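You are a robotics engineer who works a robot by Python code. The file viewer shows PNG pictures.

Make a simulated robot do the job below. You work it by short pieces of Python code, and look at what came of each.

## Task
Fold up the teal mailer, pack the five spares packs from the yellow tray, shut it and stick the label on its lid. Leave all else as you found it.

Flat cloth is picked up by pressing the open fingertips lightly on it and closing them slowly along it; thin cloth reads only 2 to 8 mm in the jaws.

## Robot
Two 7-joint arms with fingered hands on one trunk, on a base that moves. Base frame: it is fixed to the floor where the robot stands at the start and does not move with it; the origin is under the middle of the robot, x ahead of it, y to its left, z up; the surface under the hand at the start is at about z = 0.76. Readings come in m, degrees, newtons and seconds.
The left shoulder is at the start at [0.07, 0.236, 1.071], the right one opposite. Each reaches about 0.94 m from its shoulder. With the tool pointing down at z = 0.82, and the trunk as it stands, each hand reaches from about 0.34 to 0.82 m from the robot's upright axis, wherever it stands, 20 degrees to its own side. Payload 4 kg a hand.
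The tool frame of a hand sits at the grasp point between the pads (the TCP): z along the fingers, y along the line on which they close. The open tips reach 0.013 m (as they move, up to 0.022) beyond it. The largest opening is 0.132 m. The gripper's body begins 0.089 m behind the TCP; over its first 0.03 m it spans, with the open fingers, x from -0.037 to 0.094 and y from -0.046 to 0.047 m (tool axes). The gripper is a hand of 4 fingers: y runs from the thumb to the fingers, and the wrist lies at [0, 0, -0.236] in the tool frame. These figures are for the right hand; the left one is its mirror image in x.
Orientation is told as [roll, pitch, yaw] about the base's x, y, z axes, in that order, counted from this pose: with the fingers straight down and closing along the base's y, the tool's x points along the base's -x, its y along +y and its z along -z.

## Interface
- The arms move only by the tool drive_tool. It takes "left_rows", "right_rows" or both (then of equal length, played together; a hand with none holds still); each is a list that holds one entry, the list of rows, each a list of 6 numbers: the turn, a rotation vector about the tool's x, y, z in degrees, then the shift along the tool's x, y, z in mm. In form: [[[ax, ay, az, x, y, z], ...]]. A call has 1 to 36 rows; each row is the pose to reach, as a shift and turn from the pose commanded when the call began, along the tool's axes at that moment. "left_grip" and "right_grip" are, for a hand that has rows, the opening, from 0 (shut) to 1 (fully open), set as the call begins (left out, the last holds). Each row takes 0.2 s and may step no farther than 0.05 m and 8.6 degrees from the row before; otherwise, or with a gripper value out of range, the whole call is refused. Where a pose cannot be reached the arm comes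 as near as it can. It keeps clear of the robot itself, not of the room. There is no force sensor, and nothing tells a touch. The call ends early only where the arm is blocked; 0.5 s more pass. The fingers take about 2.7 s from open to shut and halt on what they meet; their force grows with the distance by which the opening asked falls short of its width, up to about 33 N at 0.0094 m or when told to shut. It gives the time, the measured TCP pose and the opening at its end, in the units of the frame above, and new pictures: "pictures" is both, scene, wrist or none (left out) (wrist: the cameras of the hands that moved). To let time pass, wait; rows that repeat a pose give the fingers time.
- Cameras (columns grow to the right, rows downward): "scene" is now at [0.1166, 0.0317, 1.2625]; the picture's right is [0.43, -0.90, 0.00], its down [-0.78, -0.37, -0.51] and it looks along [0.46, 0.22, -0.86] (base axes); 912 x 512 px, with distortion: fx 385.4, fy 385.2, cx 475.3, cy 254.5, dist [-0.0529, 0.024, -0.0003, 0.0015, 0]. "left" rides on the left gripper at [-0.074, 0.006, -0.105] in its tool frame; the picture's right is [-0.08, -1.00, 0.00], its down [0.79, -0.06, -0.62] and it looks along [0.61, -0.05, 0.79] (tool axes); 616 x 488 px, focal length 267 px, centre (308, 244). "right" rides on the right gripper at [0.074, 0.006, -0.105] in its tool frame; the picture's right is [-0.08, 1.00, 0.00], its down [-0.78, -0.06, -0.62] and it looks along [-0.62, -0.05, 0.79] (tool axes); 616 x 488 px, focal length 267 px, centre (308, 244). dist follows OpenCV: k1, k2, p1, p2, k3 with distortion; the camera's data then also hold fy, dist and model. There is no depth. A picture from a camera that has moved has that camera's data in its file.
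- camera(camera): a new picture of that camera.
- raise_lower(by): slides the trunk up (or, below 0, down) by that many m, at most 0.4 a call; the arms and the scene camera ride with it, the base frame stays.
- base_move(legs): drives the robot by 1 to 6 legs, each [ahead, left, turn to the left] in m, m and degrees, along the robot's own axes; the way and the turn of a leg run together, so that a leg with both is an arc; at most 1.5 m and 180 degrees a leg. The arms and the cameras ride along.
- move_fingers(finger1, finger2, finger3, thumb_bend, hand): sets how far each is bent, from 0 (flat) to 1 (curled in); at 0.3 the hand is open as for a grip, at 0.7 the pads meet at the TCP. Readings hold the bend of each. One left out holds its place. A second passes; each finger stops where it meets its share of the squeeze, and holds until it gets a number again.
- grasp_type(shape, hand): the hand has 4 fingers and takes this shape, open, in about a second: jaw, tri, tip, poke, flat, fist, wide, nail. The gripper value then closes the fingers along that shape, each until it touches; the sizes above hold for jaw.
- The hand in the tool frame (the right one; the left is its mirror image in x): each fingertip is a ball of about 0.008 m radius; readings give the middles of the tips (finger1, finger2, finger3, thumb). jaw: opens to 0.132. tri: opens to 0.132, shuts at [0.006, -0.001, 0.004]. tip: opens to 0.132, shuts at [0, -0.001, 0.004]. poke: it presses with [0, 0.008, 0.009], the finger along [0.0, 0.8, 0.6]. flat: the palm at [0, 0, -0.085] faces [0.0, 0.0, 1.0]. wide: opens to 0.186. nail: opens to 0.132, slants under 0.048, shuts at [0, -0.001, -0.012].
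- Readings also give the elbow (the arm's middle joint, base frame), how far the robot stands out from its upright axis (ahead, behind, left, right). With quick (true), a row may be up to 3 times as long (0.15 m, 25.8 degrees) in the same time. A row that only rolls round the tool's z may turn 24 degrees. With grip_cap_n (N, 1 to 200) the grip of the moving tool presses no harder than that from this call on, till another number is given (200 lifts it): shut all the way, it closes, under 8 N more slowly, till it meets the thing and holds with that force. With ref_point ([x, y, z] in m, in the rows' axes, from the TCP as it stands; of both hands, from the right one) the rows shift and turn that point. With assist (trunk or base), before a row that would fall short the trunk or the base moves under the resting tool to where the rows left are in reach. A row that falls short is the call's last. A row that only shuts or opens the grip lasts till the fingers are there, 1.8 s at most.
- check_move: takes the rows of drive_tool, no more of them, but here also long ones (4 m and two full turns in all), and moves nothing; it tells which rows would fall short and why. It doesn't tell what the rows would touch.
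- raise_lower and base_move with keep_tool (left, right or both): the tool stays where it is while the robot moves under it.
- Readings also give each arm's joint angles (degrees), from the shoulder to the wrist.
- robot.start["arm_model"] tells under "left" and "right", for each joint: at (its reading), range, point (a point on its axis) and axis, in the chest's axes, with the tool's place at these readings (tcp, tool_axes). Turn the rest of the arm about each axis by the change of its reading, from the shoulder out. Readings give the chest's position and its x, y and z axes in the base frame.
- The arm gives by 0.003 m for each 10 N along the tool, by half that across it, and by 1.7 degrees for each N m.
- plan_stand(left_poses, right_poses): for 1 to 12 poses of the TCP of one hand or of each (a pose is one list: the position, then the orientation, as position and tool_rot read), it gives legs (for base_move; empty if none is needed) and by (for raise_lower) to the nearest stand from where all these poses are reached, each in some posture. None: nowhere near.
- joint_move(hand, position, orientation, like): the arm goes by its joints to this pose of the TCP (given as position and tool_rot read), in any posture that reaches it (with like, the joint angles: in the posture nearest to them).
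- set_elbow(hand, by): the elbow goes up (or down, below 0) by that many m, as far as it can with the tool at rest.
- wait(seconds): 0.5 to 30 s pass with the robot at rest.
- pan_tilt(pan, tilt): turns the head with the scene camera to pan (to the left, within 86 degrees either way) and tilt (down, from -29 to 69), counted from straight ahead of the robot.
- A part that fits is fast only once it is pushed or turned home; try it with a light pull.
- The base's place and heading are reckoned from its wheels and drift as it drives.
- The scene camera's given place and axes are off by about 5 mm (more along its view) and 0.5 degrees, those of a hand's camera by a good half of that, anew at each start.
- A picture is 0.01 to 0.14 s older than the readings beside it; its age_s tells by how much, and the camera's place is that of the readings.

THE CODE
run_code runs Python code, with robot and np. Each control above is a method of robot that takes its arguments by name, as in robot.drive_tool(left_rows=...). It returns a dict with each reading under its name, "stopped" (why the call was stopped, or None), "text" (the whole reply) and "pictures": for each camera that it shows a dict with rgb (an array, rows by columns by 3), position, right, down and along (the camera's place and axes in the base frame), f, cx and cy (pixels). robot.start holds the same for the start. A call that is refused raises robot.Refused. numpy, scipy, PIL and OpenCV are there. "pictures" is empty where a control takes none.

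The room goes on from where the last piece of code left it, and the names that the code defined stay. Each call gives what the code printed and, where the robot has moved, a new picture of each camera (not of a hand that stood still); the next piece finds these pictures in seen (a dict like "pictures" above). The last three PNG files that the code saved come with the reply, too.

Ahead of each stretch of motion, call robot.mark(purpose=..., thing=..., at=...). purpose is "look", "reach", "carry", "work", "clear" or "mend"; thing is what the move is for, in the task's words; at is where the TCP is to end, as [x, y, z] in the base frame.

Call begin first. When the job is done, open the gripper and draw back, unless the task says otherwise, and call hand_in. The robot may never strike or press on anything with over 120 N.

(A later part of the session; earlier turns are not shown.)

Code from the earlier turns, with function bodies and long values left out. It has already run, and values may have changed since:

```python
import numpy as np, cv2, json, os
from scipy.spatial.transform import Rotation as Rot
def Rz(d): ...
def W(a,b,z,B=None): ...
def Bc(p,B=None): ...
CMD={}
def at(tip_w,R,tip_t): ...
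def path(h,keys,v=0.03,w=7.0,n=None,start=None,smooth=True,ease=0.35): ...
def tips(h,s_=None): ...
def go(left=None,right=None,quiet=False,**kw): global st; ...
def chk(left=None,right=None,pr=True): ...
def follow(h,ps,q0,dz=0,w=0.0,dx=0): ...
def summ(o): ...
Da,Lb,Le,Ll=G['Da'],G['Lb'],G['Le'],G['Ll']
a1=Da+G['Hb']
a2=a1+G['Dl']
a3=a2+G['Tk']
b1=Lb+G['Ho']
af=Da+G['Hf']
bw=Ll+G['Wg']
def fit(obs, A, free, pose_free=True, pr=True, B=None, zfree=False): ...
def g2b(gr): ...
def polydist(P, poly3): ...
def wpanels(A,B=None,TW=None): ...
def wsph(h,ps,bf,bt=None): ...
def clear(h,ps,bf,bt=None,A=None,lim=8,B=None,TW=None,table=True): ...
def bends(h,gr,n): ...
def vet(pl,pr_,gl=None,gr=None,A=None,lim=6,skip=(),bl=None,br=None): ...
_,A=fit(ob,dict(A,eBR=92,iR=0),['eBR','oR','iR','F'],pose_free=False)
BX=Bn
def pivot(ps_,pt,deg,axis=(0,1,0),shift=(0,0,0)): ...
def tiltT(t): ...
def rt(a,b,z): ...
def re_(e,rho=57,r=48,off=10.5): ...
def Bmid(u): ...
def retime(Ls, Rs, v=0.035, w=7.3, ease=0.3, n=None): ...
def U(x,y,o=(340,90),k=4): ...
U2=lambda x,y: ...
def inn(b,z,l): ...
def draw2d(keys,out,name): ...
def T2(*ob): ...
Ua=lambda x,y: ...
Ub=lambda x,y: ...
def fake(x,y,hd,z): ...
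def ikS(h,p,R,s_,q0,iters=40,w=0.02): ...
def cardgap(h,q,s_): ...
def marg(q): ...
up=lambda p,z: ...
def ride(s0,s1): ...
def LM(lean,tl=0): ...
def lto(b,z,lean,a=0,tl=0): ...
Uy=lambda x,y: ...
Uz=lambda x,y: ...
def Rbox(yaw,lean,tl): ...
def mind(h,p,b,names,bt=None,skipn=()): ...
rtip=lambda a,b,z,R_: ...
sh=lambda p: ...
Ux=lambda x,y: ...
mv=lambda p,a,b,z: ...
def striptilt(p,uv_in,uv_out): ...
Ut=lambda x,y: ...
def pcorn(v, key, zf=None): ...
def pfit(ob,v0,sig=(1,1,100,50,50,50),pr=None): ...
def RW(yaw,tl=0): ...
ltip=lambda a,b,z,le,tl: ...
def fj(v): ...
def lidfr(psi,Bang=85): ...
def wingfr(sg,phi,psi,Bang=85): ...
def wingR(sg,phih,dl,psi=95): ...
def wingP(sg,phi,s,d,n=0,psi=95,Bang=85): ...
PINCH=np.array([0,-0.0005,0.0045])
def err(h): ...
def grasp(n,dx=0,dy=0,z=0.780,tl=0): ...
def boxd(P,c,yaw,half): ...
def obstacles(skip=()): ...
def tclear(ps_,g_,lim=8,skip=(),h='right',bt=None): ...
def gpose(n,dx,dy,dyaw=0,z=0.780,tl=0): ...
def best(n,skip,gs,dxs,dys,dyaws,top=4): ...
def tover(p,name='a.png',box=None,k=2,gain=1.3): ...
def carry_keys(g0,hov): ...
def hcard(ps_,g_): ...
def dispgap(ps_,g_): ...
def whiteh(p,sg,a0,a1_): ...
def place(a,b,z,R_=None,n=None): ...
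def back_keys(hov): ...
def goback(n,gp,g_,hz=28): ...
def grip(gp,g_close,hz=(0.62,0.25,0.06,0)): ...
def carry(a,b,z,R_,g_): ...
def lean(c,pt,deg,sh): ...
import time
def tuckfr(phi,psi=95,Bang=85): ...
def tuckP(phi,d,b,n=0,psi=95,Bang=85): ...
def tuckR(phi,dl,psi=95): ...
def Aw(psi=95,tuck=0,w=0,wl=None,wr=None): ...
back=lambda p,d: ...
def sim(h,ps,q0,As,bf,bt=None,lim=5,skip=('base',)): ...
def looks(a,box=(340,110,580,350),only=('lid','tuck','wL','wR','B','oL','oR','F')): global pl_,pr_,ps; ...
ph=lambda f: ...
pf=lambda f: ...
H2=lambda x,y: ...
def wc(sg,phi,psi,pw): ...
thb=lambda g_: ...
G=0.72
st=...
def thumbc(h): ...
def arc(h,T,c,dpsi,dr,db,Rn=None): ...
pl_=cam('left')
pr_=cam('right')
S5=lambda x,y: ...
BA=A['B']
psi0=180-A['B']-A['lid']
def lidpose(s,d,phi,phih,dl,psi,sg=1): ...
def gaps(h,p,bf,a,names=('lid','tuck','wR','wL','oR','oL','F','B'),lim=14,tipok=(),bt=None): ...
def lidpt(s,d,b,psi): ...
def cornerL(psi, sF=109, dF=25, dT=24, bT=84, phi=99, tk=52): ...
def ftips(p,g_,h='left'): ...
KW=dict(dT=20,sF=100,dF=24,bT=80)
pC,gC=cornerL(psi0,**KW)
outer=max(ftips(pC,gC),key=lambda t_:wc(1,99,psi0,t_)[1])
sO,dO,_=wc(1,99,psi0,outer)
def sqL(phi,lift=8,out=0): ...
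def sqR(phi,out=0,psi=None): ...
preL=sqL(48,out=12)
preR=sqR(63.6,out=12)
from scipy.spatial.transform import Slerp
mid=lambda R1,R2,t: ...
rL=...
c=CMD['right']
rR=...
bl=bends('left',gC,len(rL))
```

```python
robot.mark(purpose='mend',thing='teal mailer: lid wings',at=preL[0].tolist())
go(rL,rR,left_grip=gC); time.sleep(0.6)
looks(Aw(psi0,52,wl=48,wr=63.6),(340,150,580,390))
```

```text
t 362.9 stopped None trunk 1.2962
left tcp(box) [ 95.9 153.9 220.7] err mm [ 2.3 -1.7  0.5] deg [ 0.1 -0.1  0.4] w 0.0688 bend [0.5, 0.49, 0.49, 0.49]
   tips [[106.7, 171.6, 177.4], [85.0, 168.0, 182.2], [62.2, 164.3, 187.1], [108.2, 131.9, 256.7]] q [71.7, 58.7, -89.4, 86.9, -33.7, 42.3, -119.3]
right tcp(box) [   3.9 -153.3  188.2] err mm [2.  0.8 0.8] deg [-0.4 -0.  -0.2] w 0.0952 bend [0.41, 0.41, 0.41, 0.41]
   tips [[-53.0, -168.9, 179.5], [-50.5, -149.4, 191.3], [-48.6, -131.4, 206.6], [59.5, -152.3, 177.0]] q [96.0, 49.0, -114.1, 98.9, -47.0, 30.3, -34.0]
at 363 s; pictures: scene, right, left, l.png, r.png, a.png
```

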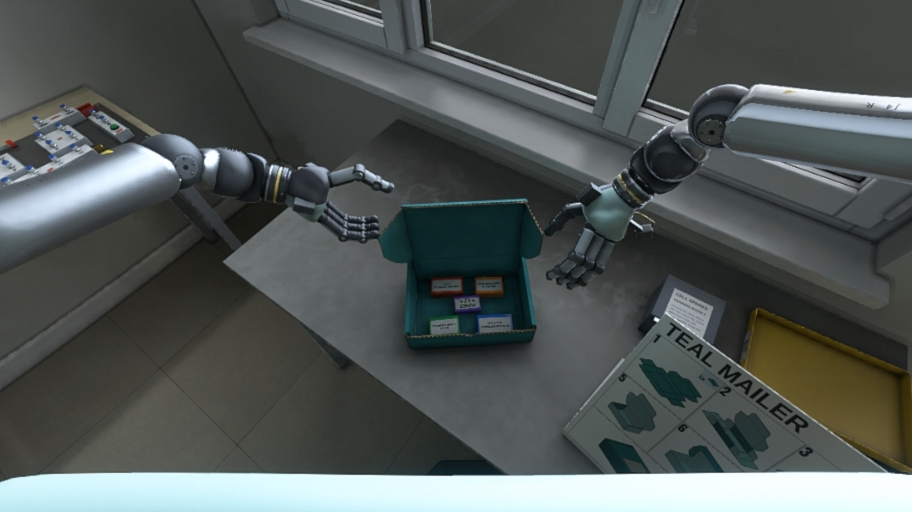

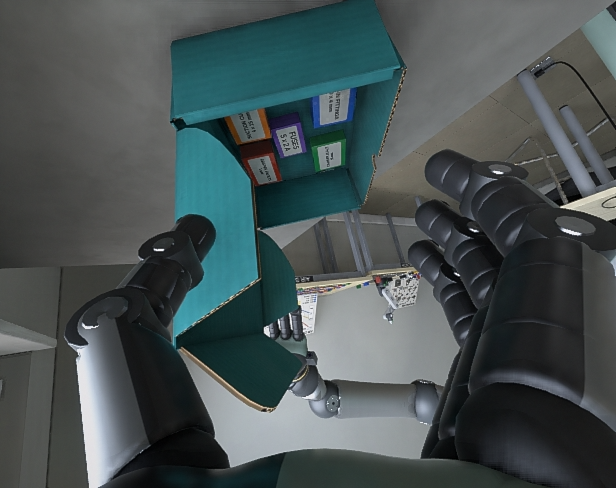

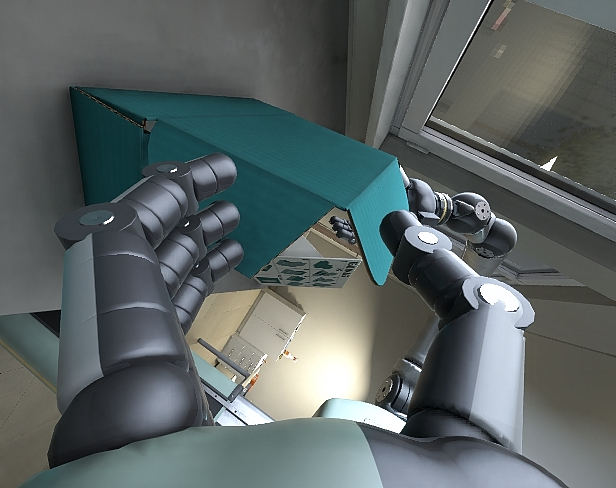

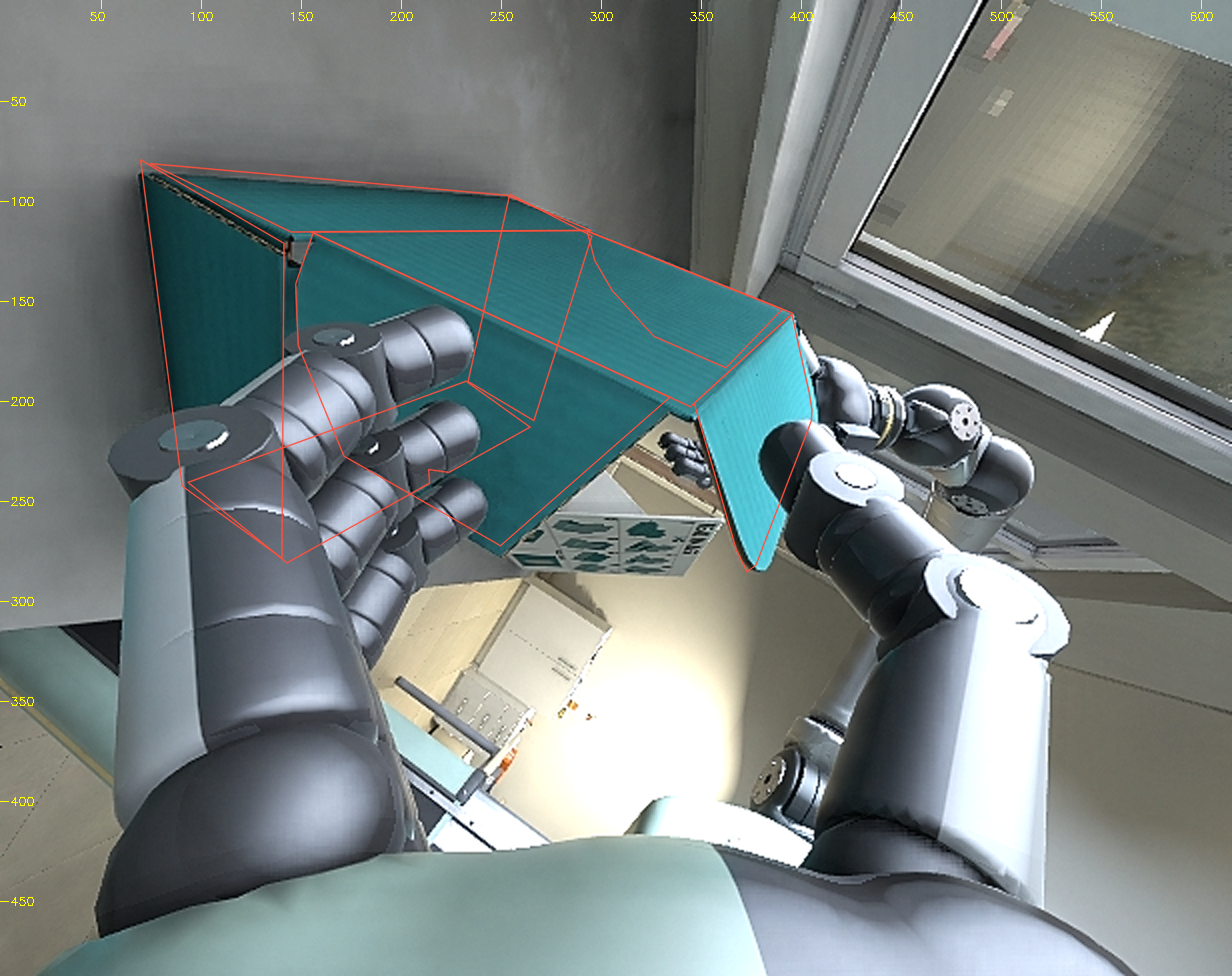

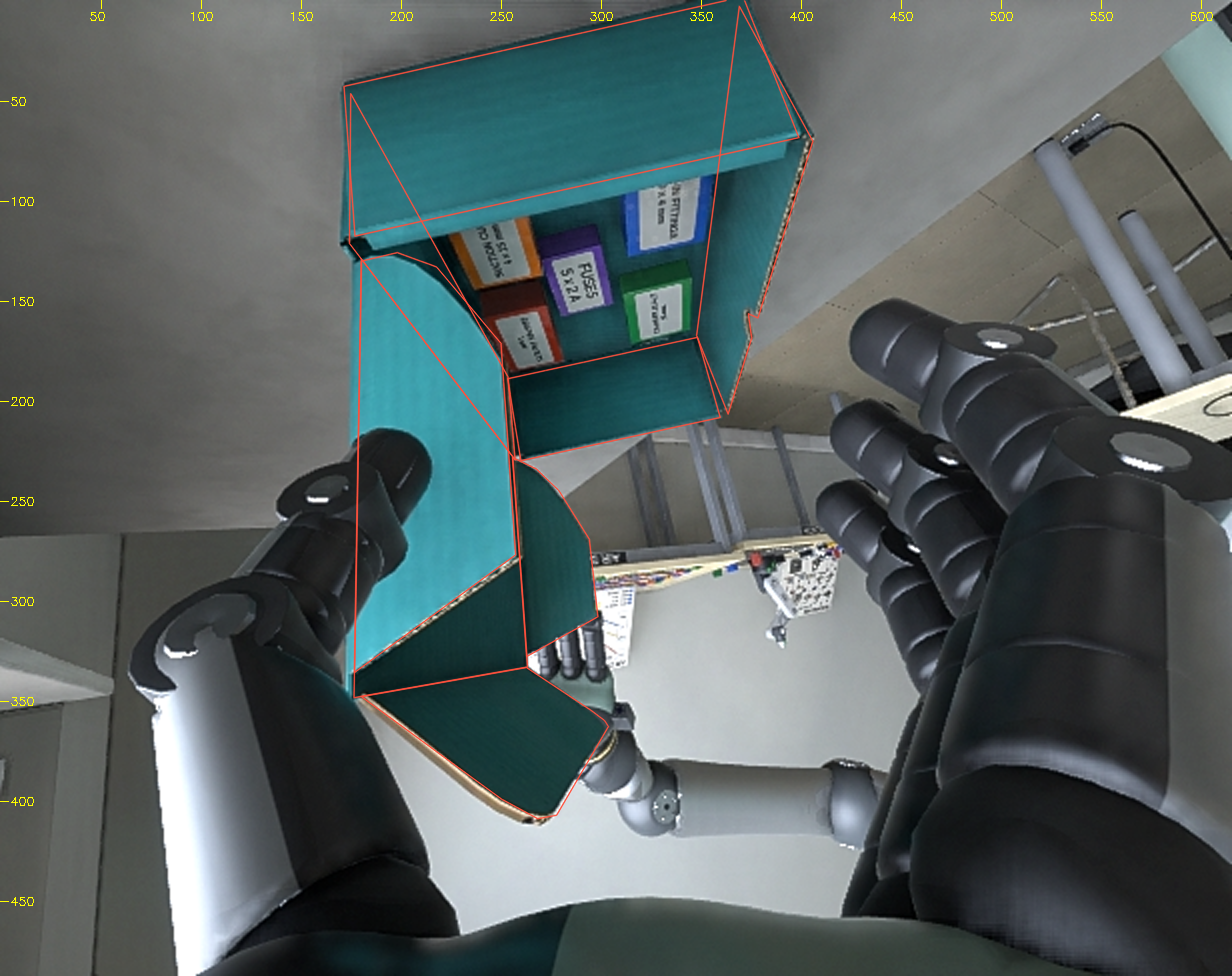

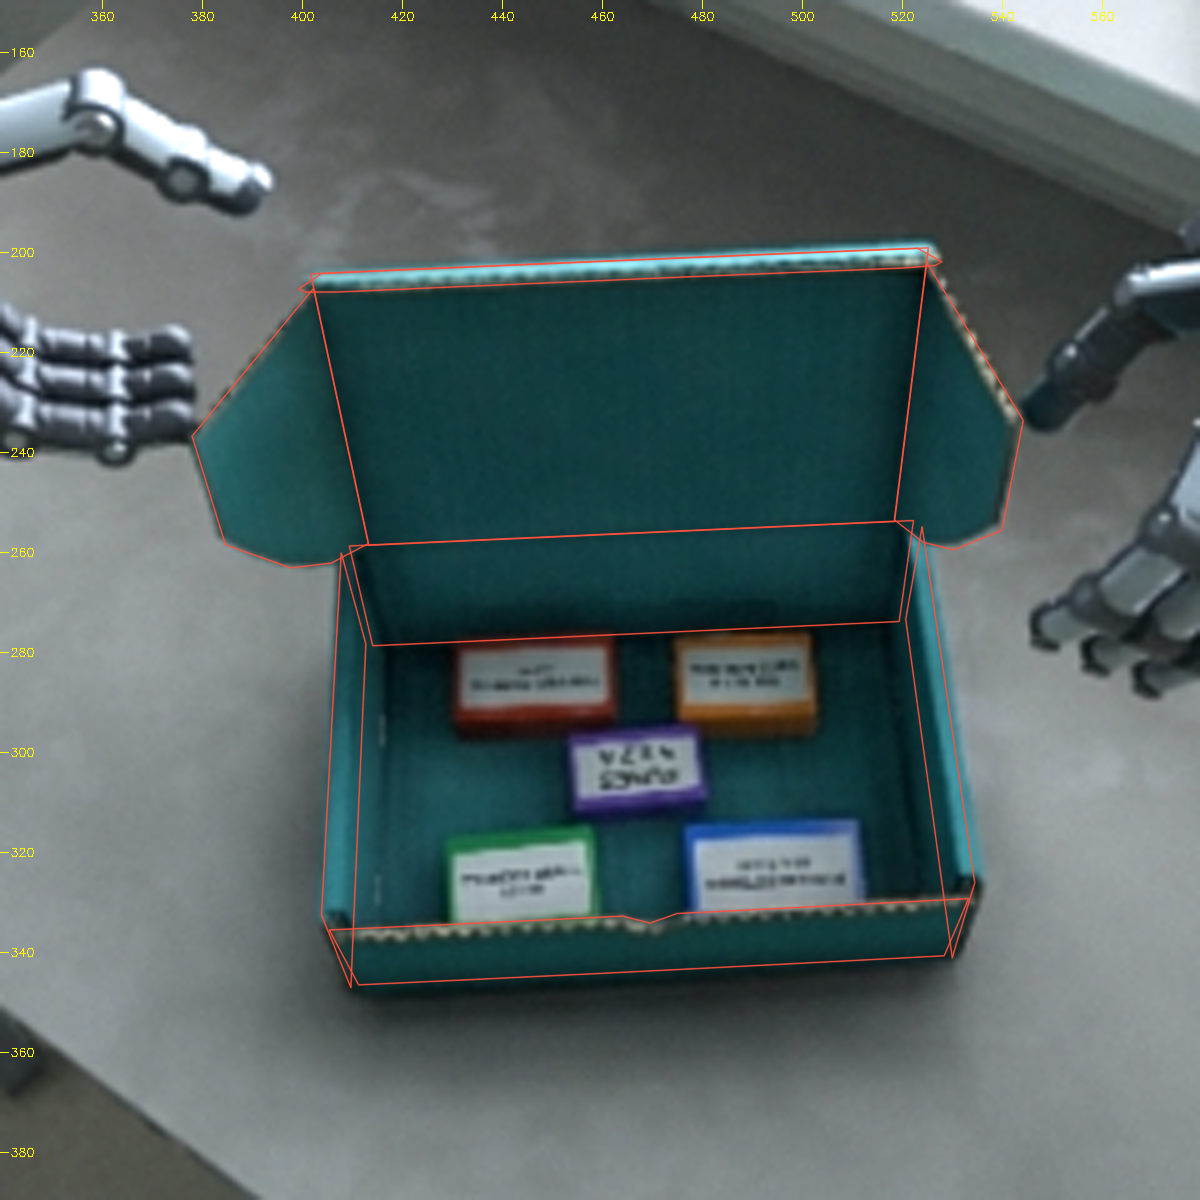

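```python
A.update(wL=48,wR=63.6)
eL=Rz(BX['th']).T@err('left')*1000+np.array([1.5,0,0]); eR=Rz(BX['th']).T@err('right')*1000
KL=[(48,5),(52,0),(62,0),(73,0),(84,-0.5),(93,-1),(99,-1.5)]; KR=[(63.6,5),(66,0),(74,0),(83,0),(92,-0.5),(98,-1),(102,-1.5)]
rL=[mv(sqL(f,out=o_),*(-eL)) for f,o_ in KL]; rR=[mv(sqR(f,out=o_),*(-eR)) for f,o_ in KR]
for (f,_),p in zip(KL,rL): print(f,gaps('left',mv(p,*eL),g2b(gC),Aw(psi0,52,wl=f,wr=90)))
chk(rL,rR)
robot.mark(purpose='work',thing='teal mailer: lid wings',at=rL[-1][0].tolist())
go(rL,rR); time.sleep(0.6)
looks(Aw(psi0,52,wl=99,wr=102),(340,150,580,390))
```

```text
48 {'wL': ('f3.2', 6.7)}
52 {'wL': ('f3.2', 3.0)}
62 {'wL': ('f3.2', 2.9)}
73 {'tuck': ('th.2', 10.8), 'wL': ('f3.2', 2.9)}
84 {'tuck': ('th.2', 9.1), 'wL': ('f3.2', 2.4)}
93 {'lid': ('f1.2', 8.1), 'tuck': ('th.2', 8.6), 'wL': ('f3.2', 1.9)}
99 {'lid': ('f1.2', 2.9), 'tuck': ('th.2', 8.7), 'wL': ('f1.2', 1.4)}
CHECK 7 7 every row is in reach
t 364.8 stopped None trunk 1.2962
left tcp(box) [ 76.4 102.9 220.8] err mm [ 2.6 -0.5 -0.1] deg [0.2 0.2 0.1] w 0.0694 bend [0.5, 0.49, 0.49, 0.49]
   tips [[87.0, 120.6, 177.5], [65.3, 117.1, 182.4], [43.1, 112.2, 186.2], [88.8, 80.7, 256.7]] q [69.5, 57.2, -87.5, 93.9, -31.4, 34.5, -115.1]
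right tcp(box) [  -5.3 -113.6  187.3] err mm [1.  1.4 0.2] deg [-0.4  0.1 -0.3] w 0.095 bend [0.41, 0.41, 0.41, 0.41]
   tips [[-62.3, -129.1, 178.6], [-59.8, -109.6, 190.5], [-57.7, -91.6, 205.8], [50.7, -112.0, 174.8]] q [94.3, 46.3, -111.7, 101.6, -45.8, 26.4, -29.0]
at 365 s; pictures: scene, right, left, l.png, r.png, a.png
```

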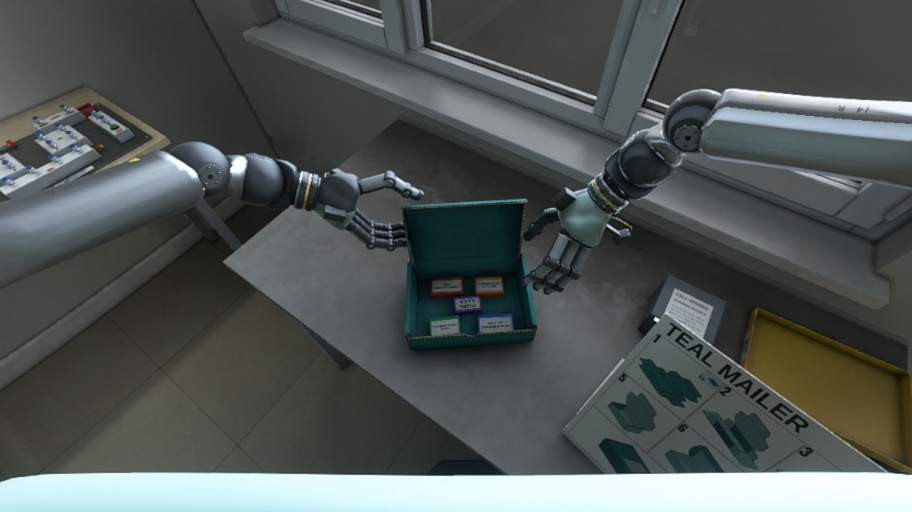

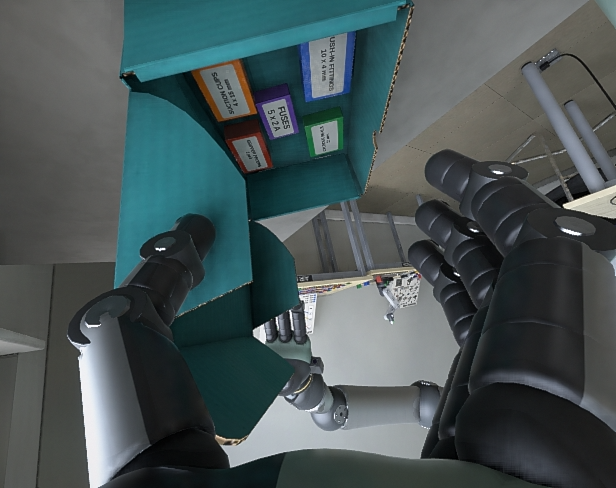

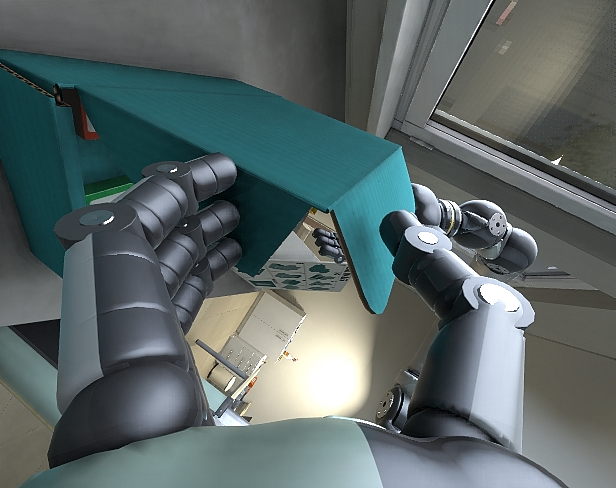

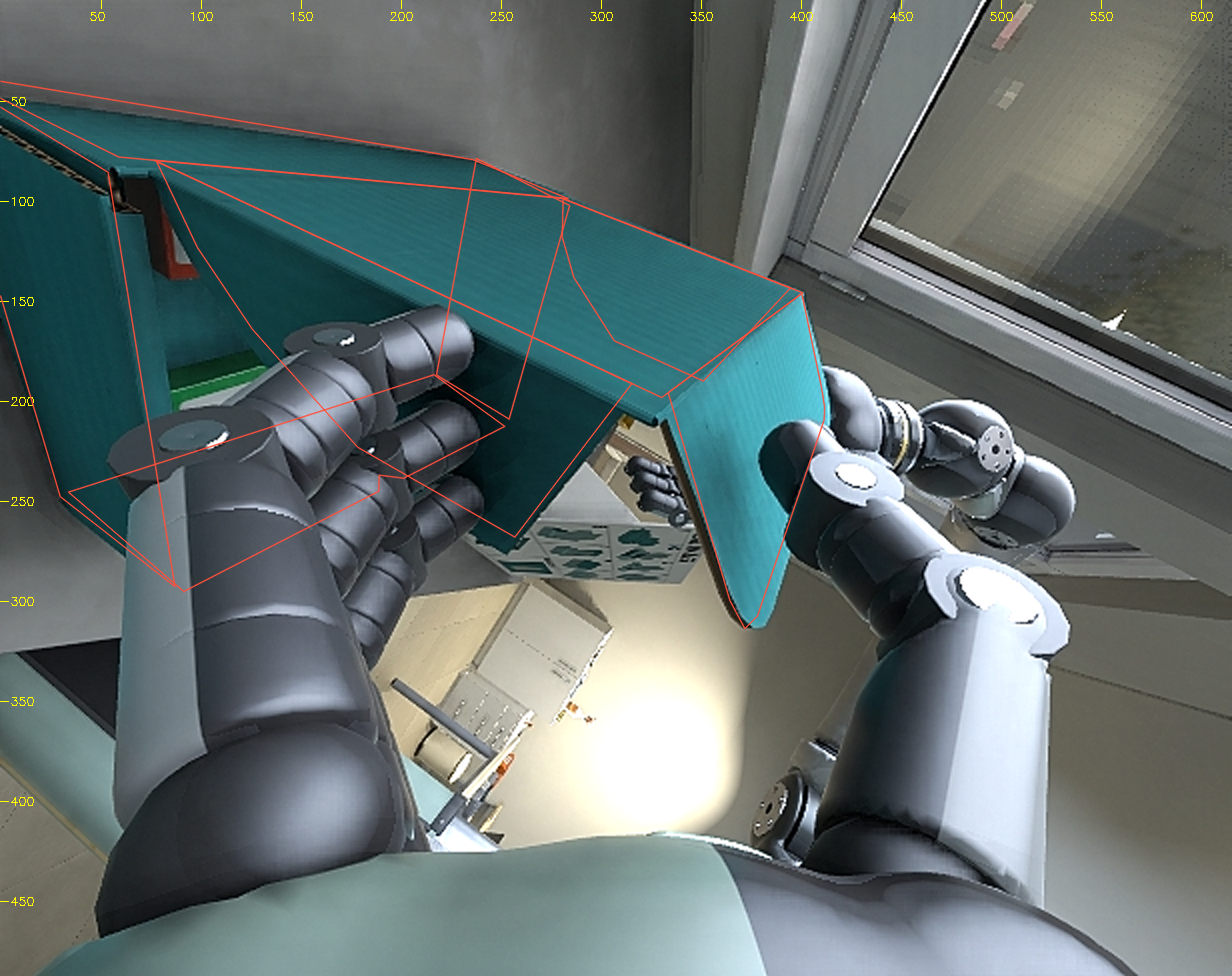

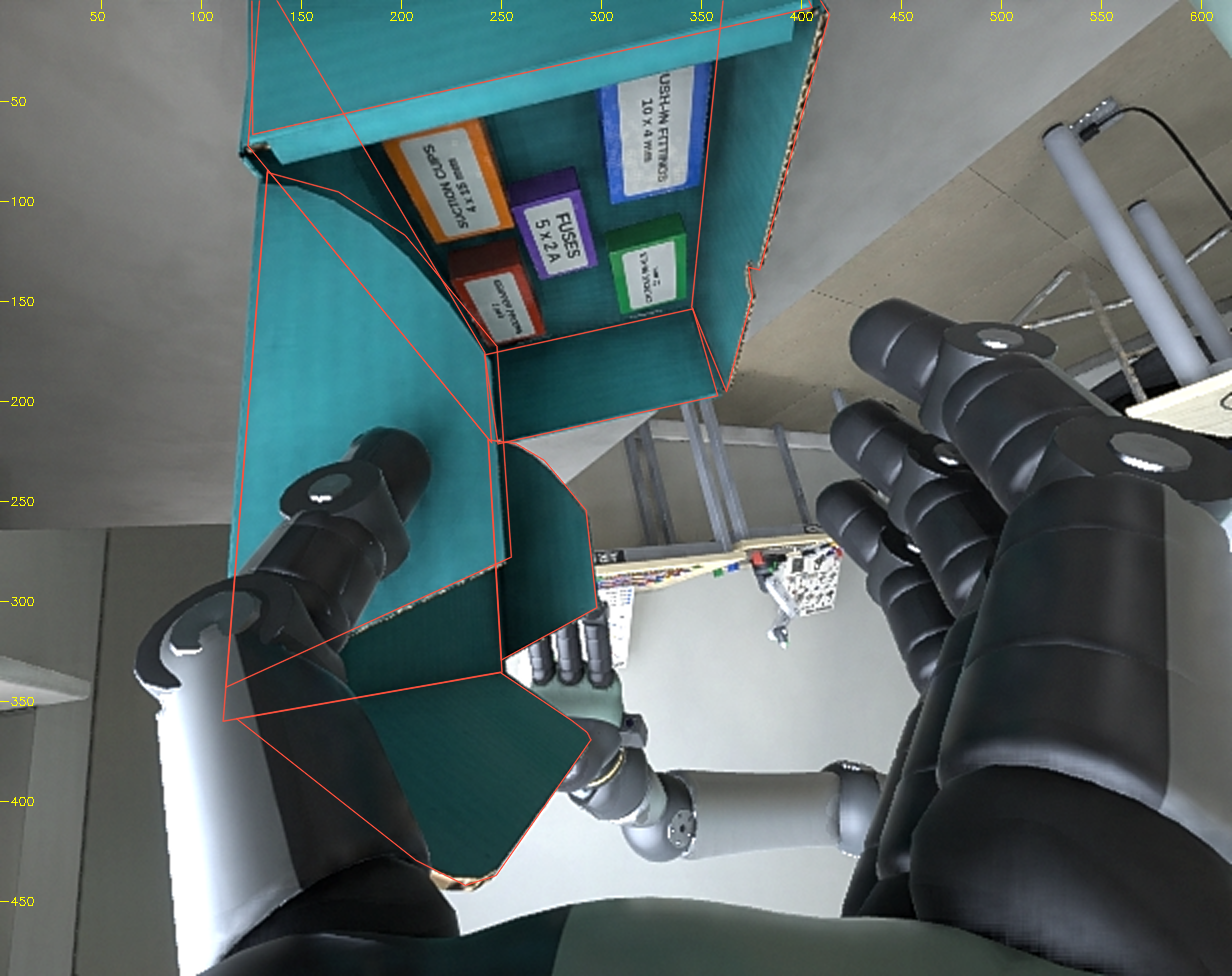

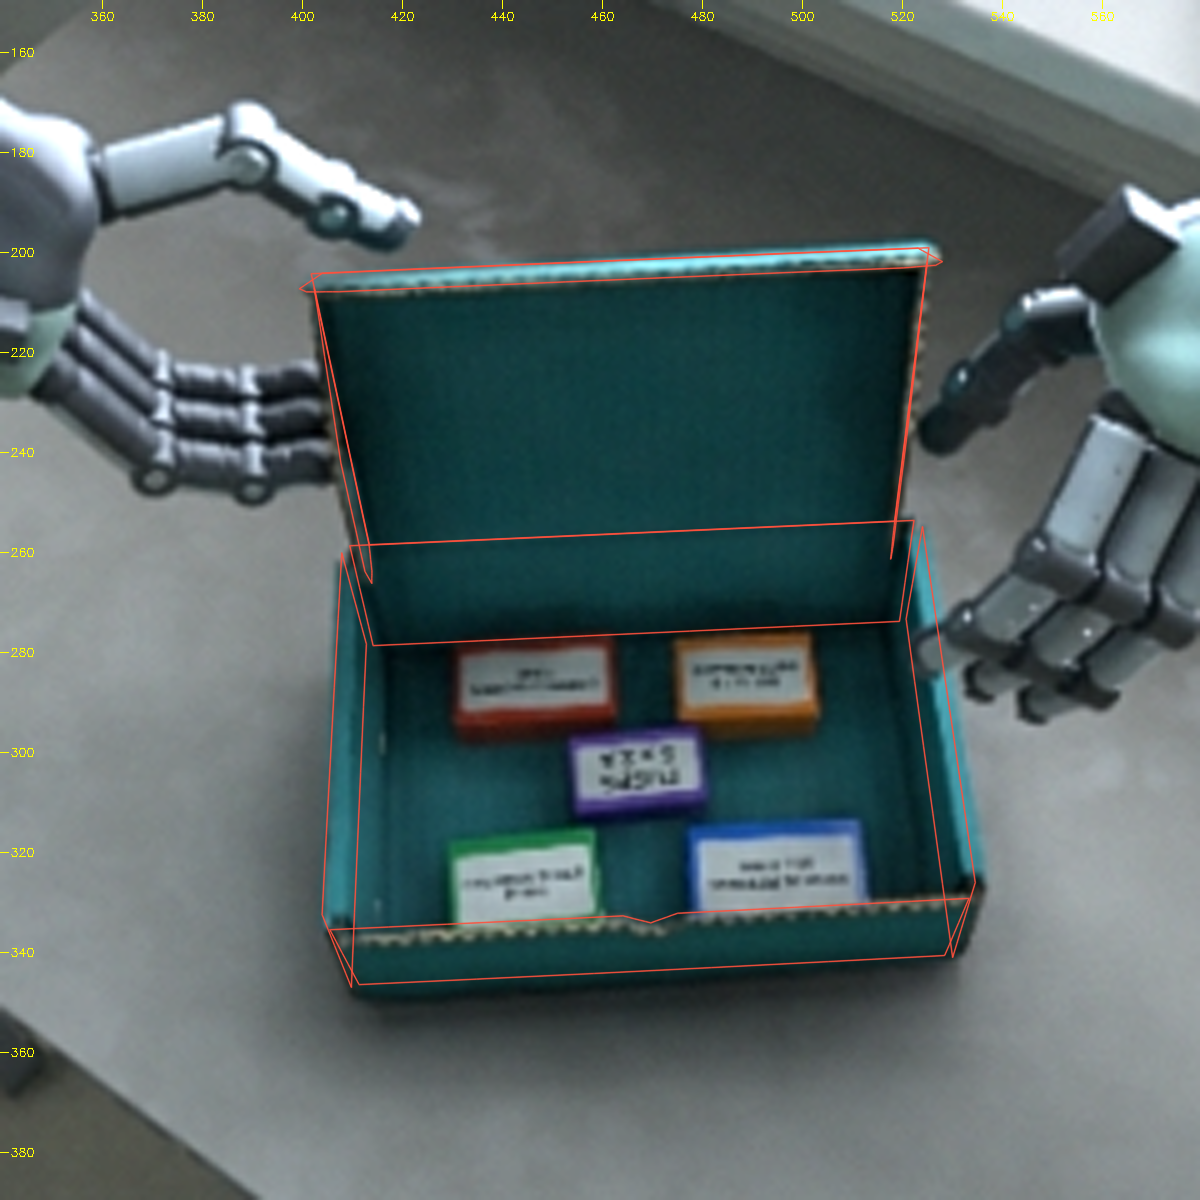

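```python
obs=[(pl_,'lid',(a2,Ll,-3),H2(660,417)),(pl_,'lid',(a2,-Ll,-3),H2(801,294)),(pl_,'B',(Da,-Le,-3),H2(474,160)),(pl_,'B',(a1,Le,-3),H2(111,168)),
     (pl_,'lid',((a1+10,Ll,-3),(a1+140,Ll,-3)),H2(300,243)),(pl_,'lid',((a1+10,Ll,-3),(a1+140,Ll,-3)),H2(560,366)),
     (pl_,'tuck',((a2,105,-3),(a3,105,-3)),H2(690,470)),(pl_,'tuck',((a2,105,-3),(a3,105,-3)),H2(735,600)),(pl_,'wL',(a1+124,bw,-1.5),H2(516,549))]
BL,AL=fit(obs,Aw(psi0,52,wl=99,wr=102),['lid','tuck','wL'])
Pn=wpanels(AL,BL); T=tips('left')
print('thumb centre to tuck mid',polydist(T[3:4],Pn['tuck'])*1000, 'fingers to wing',polydist(T[:3],Pn['wL'])*1000)
obs=[(pr_,'wR',(a1+124,-bw,-1.5),H2(504,563)),(pr_,'oR',(Da+1,-b1,0),H2(247,140)),(pr_,'F',(-af,-Le,0),H2(826,10)),(pr_,'F',(-af,Le,0),H2(727,392)),(pr_,'B',(a1,Le,0),H2(500,441)),(pr_,'lid',(a2,Ll,0),H2(504,673)),(pr_,'wL',(a1+124,bw,0),H2(600,606)),
     (pr_,'wR',((a1+10,-Ll,-3),(a1+100,-Ll,-3)),H2(256,200)),(pr_,'wR',((a1+10,-Ll,-3),(a1+100,-Ll,-3)),H2(231,520))]
BR,AR=fit(obs,Aw(psi0,52,wl=99,wr=102),['lid','wR'])
print(wc(-1,AR['wR'],psi0,tips('right')[3]))
```

```text
shift(box mm) [-4.8  0.6] dth 0.56 dz 0.0 {'lid': -0.8, 'tuck': 48.3, 'wL': 102.7} res [-4.  -3.2 -0.2 -0.1 -1.7 -0.1  0.9  0.  -0.1  0.3  1.2 -0.2 -1.5 -1.3]
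thumb centre to tuck mid [19.769] fingers to wing [ 9.3565 10.2428 10.6185]
shift(box mm) [ 0.2 -0.2] dth 0.94 dz 0.0 {'lid': -0.8, 'wR': 109.8} res [ 0.6  0.1  0.4 -0.3 -1.4 -0.2  0.8 -1.2 -3.   0.7  0.4 -1.  -0.6  0.4 -0.6  0.4]
[ 99.1319  37.0051 -16.6193]
at 365 s; pictures: none, as the robot has not moved
```

```python
BX['c']=BX['c']+(Rz(BX['th'])@np.array([-0.0024,0,0]))[:2]; BX['th']+=0.7; A.update(wL=100,wR=105,tuck=51)
C0=dict(CMD); T0={'right':Bc(tips('right')[3])}
HL=W(*(lidfr(0,BA)[0]+np.array([-1,0,1])))-err('left')
def lidL(dp,down,fw): return pivot(mv(C0['left'],-fw,0,-down),HL,-dp)
K=[(0,5,1),(0.3,10,2.5),(2,13,3),(6,14,3),(11.5,14.3,3),(17,14.6,3),(21,15,3)]
rL=[lidL(*k) for k in K]; rR=[arc('right',T0['right'],C0['right'],dp+min(1.0,dp*0.5),min(2,dp*0.5),0) for dp,_,_ in K]
vet(rL,rR,A=None)
robot.mark(purpose='work',thing='teal mailer: lid',at=rL[-1][0].tolist())
go(rL,rR); time.sleep(0.6)
looks(Aw(psi0-22,52,wl=100,wr=105),(340,150,580,390))
```

```text
left err 0.000 margins [101.  80.  57.  35.  53.  80.  39.] end [  61.   66.  -90.  109.  -15.   21. -133.] arm-obstacle mm 531
right err 0.000 margins [ 76.  69.  34.  37.  38.  88. 142.] end [  92.   50. -113.  107.  -44.   22.  -29.] arm-obstacle mm 124
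hand gap (190, 'th.2', 'th.2', 1)
CHECK 7 7 every row is in reach
t 366.7 stopped None trunk 1.2958
left tcp(box) [ 29.  100.8 197.4] err mm [ 1.5 -1.7  2.2] deg [0.2 0.2 0.3] w 0.0687 bend [0.49, 0.49, 0.49, 0.5]
   tips [[54.6, 118.4, 160.9], [32.6, 115.2, 157.6], [9.8, 111.9, 154.5], [27.5, 78.2, 235.6]] q [60.4, 66.2, -89.2, 109.1, -15.7, 20.9, -133.2]
right tcp(box) [ -38.2 -115.4  167.7] err mm [ 1.8 -0.5  1.4] deg [-0.3 -0.  -0.4] w 0.0948 bend [0.41, 0.41, 0.41, 0.41]
   tips [[-95.3, -130.2, 158.9], [-92.5, -110.7, 170.8], [-90.3, -92.8, 186.1], [17.7, -115.0, 156.7]] q [91.7, 49.5, -112.2, 107.5, -44.2, 21.7, -28.9]
at 367 s; pictures: scene, right, left, l.png, r.png, a.png
```

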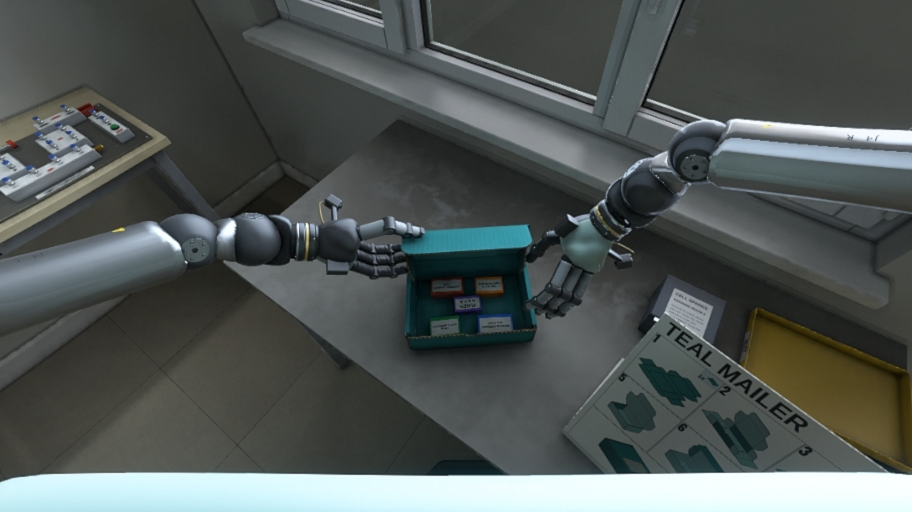

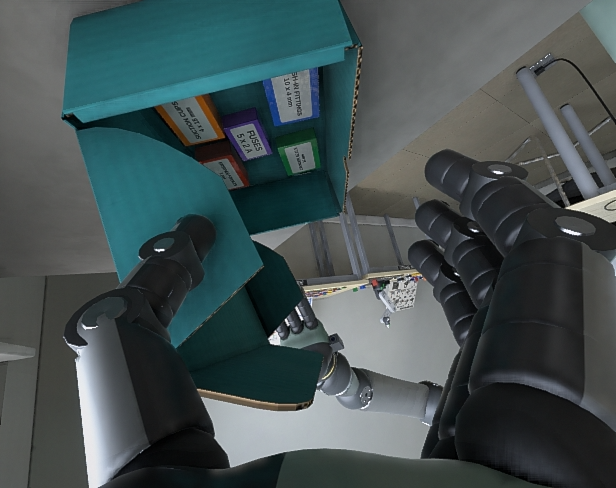

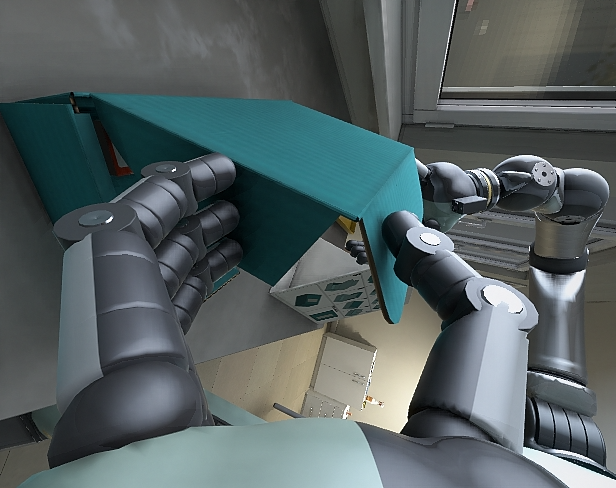

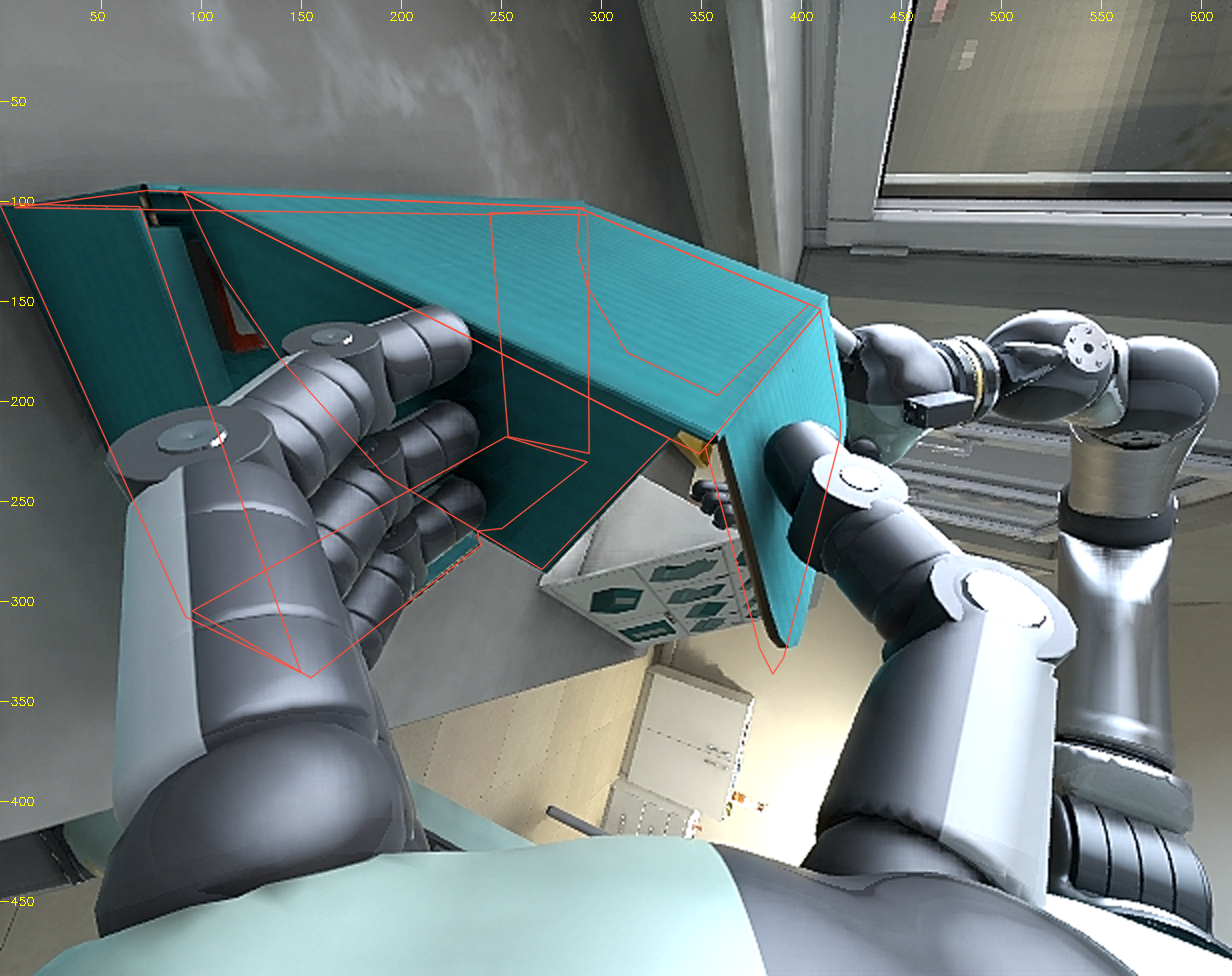

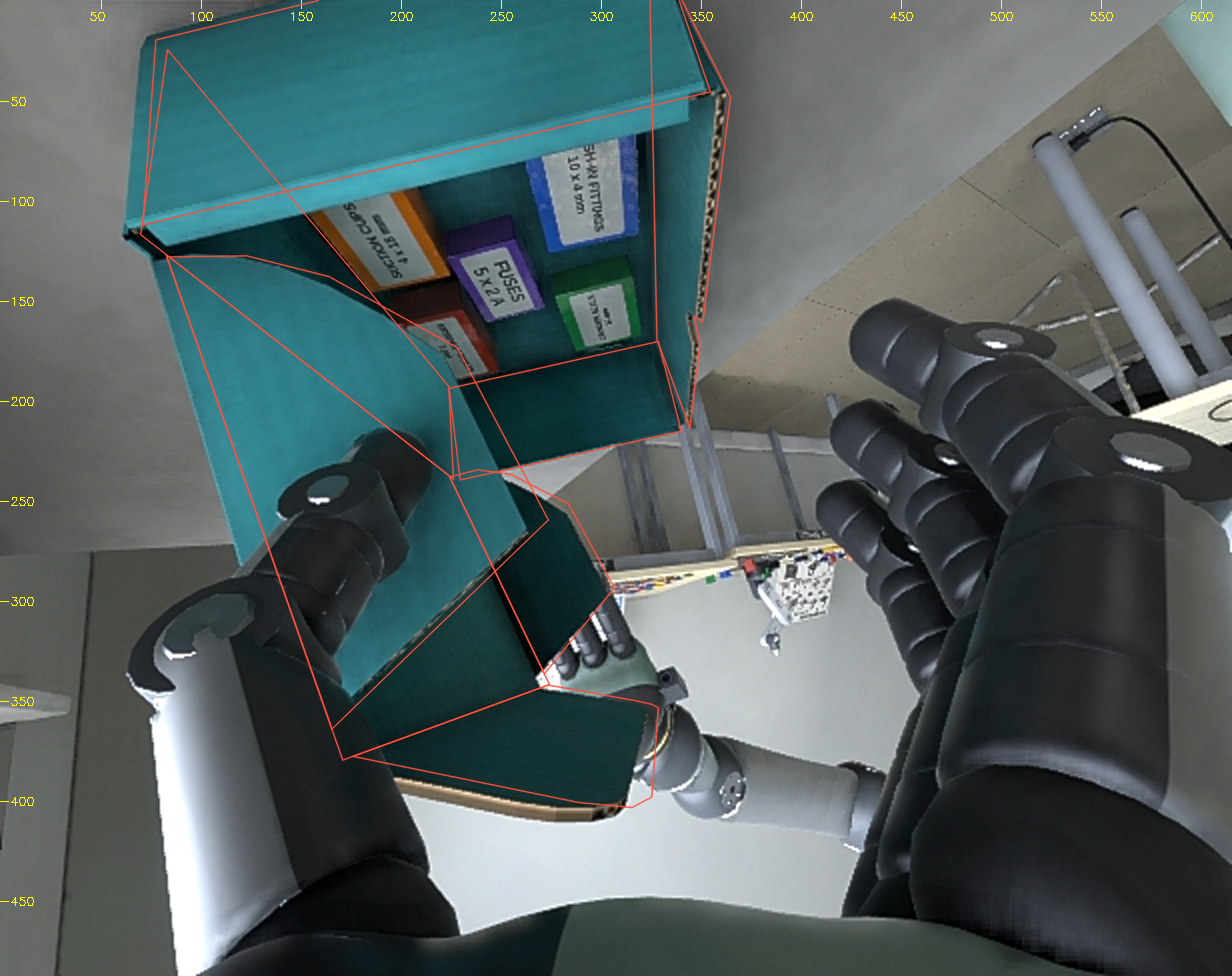

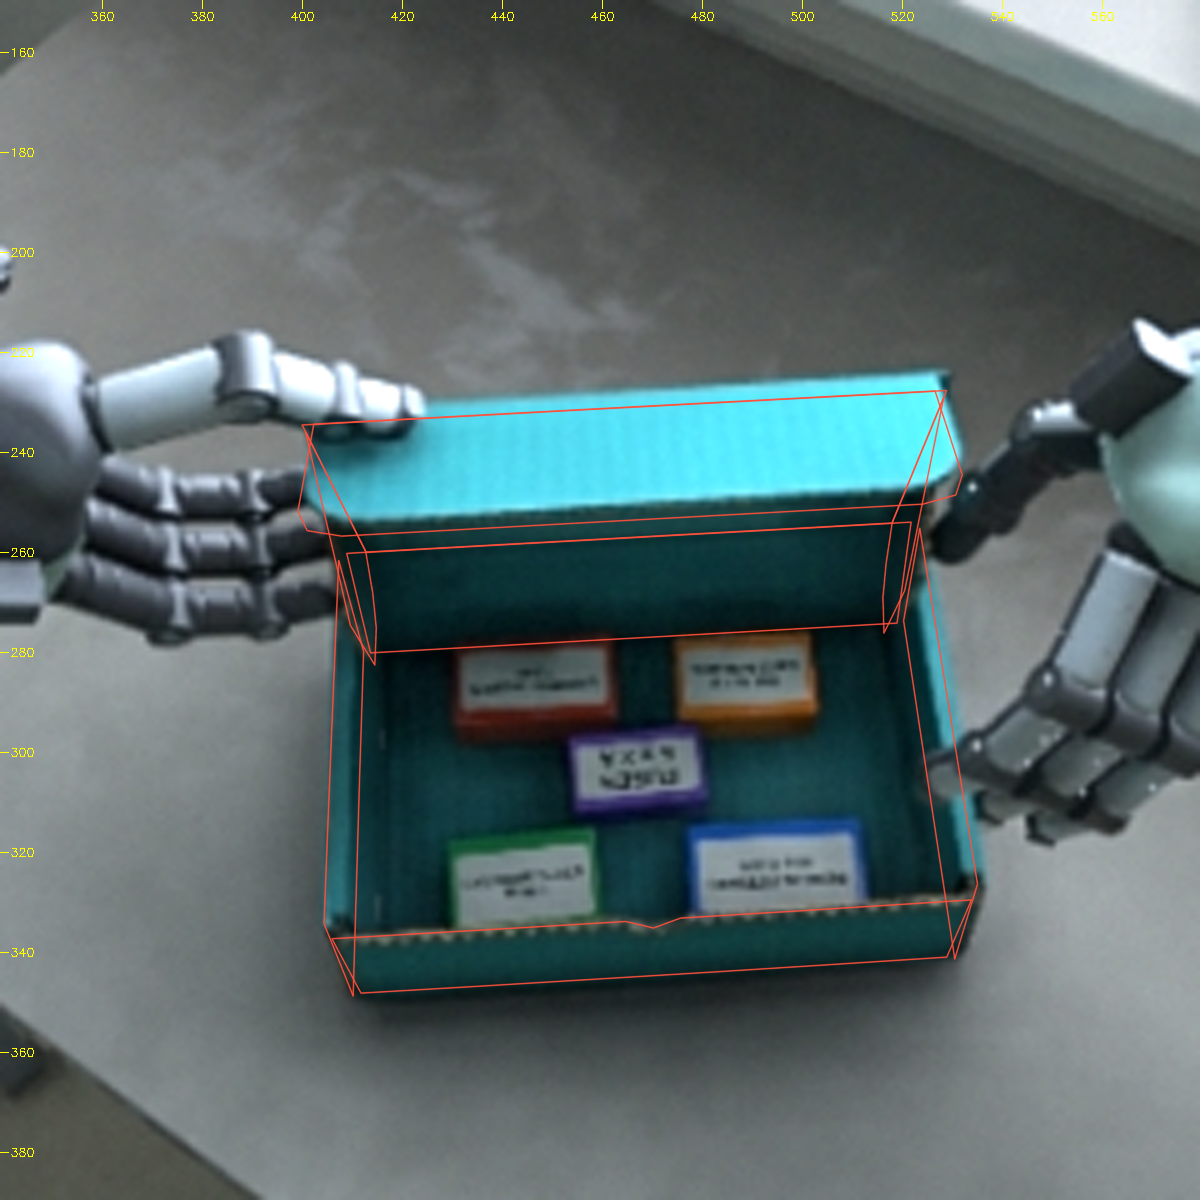

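```python
K=[24,29,35,41,46.5,50.5,52.5]
rL=[lidL(dp,15.3,3) for dp in K]; rR=[arc('right',T0['right'],C0['right'],dp-0.5,2,0) for dp in K]
vet(rL,rR,A=None)
print(gaps('right',rR[-1],g2b(G),Aw(43,54,101),tipok=('wR',)),gaps('left',rL[-1],g2b(gC),Aw(43,54,101),tipok=('wL','tuck')),hcard(rR,G))
```

```text
left err 0.000 margins [111.  77.  51.  29.  71.  95.   1.] end [  45.   69.  -96.  114.   13.   16. -171.] arm-obstacle mm 481
right err 0.000 margins [ 79.  73.  32.  34.  40.  93. 140.] end [  87.   51. -115.  110.  -40.   17.  -32.] arm-obstacle mm 75
hand gap (175, 'th.2', 'f3.2', 6)
CHECK 7 7 every row is in reach
{'wR': ('th.1', 8.6)} {'lid': ('f1.2', 3.9), 'tuck': ('th.1', 6.6)} 75
at 367 s; pictures: scene
```

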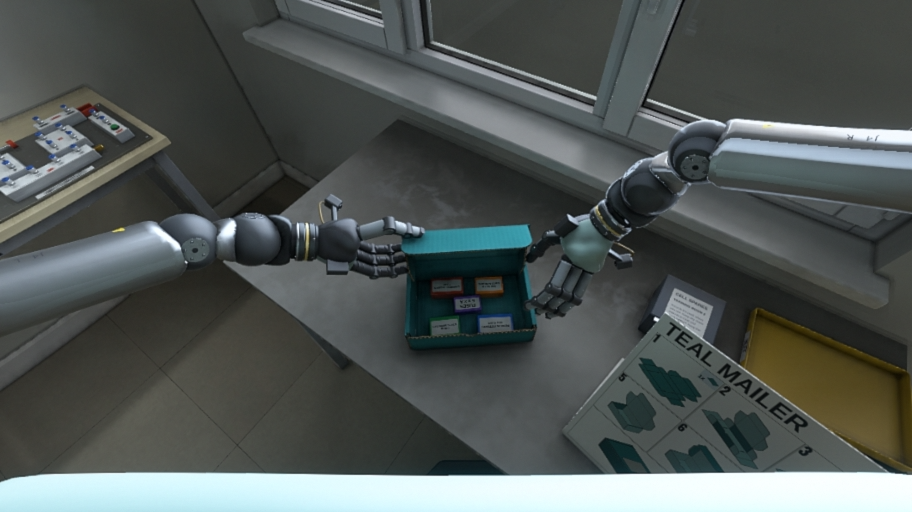

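```python
K=[24,29,35,41,45.5,48.3]
rL=[lidL(dp,15.3,3) for dp in K]; rR=[arc('right',T0['right'],C0['right'],dp-0.5,2,0) for dp in K]
robot.mark(purpose='work',thing='teal mailer: lid',at=rL[-1][0].tolist())
go(rL,rR); time.sleep(0.6)
looks(Aw(47.5,53,wl=100,wr=103),(340,150,580,390))
```

```text
t 368.3 stopped None trunk 1.2964
left tcp(box) [-21.9 101.7 158. ] err mm [ 0.2 -0.8  0.4] deg [-0.   0.1  0.2] w 0.0682 bend [0.49, 0.49, 0.49, 0.49]
   tips [[17.7, 119.2, 137.4], [0.5, 115.5, 123.6], [-18.9, 113.1, 110.5], [-41.2, 78.8, 190.8]] q [47.8, 69.1, -96.8, 114.7, 9.6, 14.8, -165.7]
right tcp(box) [ -68.6 -115.8  132.3] err mm [ 0.1 -0.9  2.9] deg [-0.3 -0.  -0.4] w 0.0945 bend [0.41, 0.41, 0.41, 0.42]
   tips [[-125.8, -130.5, 123.5], [-123.0, -111.1, 135.4], [-120.7, -93.1, 150.7], [-11.0, -116.0, 120.5]] q [87.2, 51.0, -113.7, 109.9, -41.2, 16.9, -31.1]
at 368 s; pictures: scene, right, left, l.png, r.png, a.png
```

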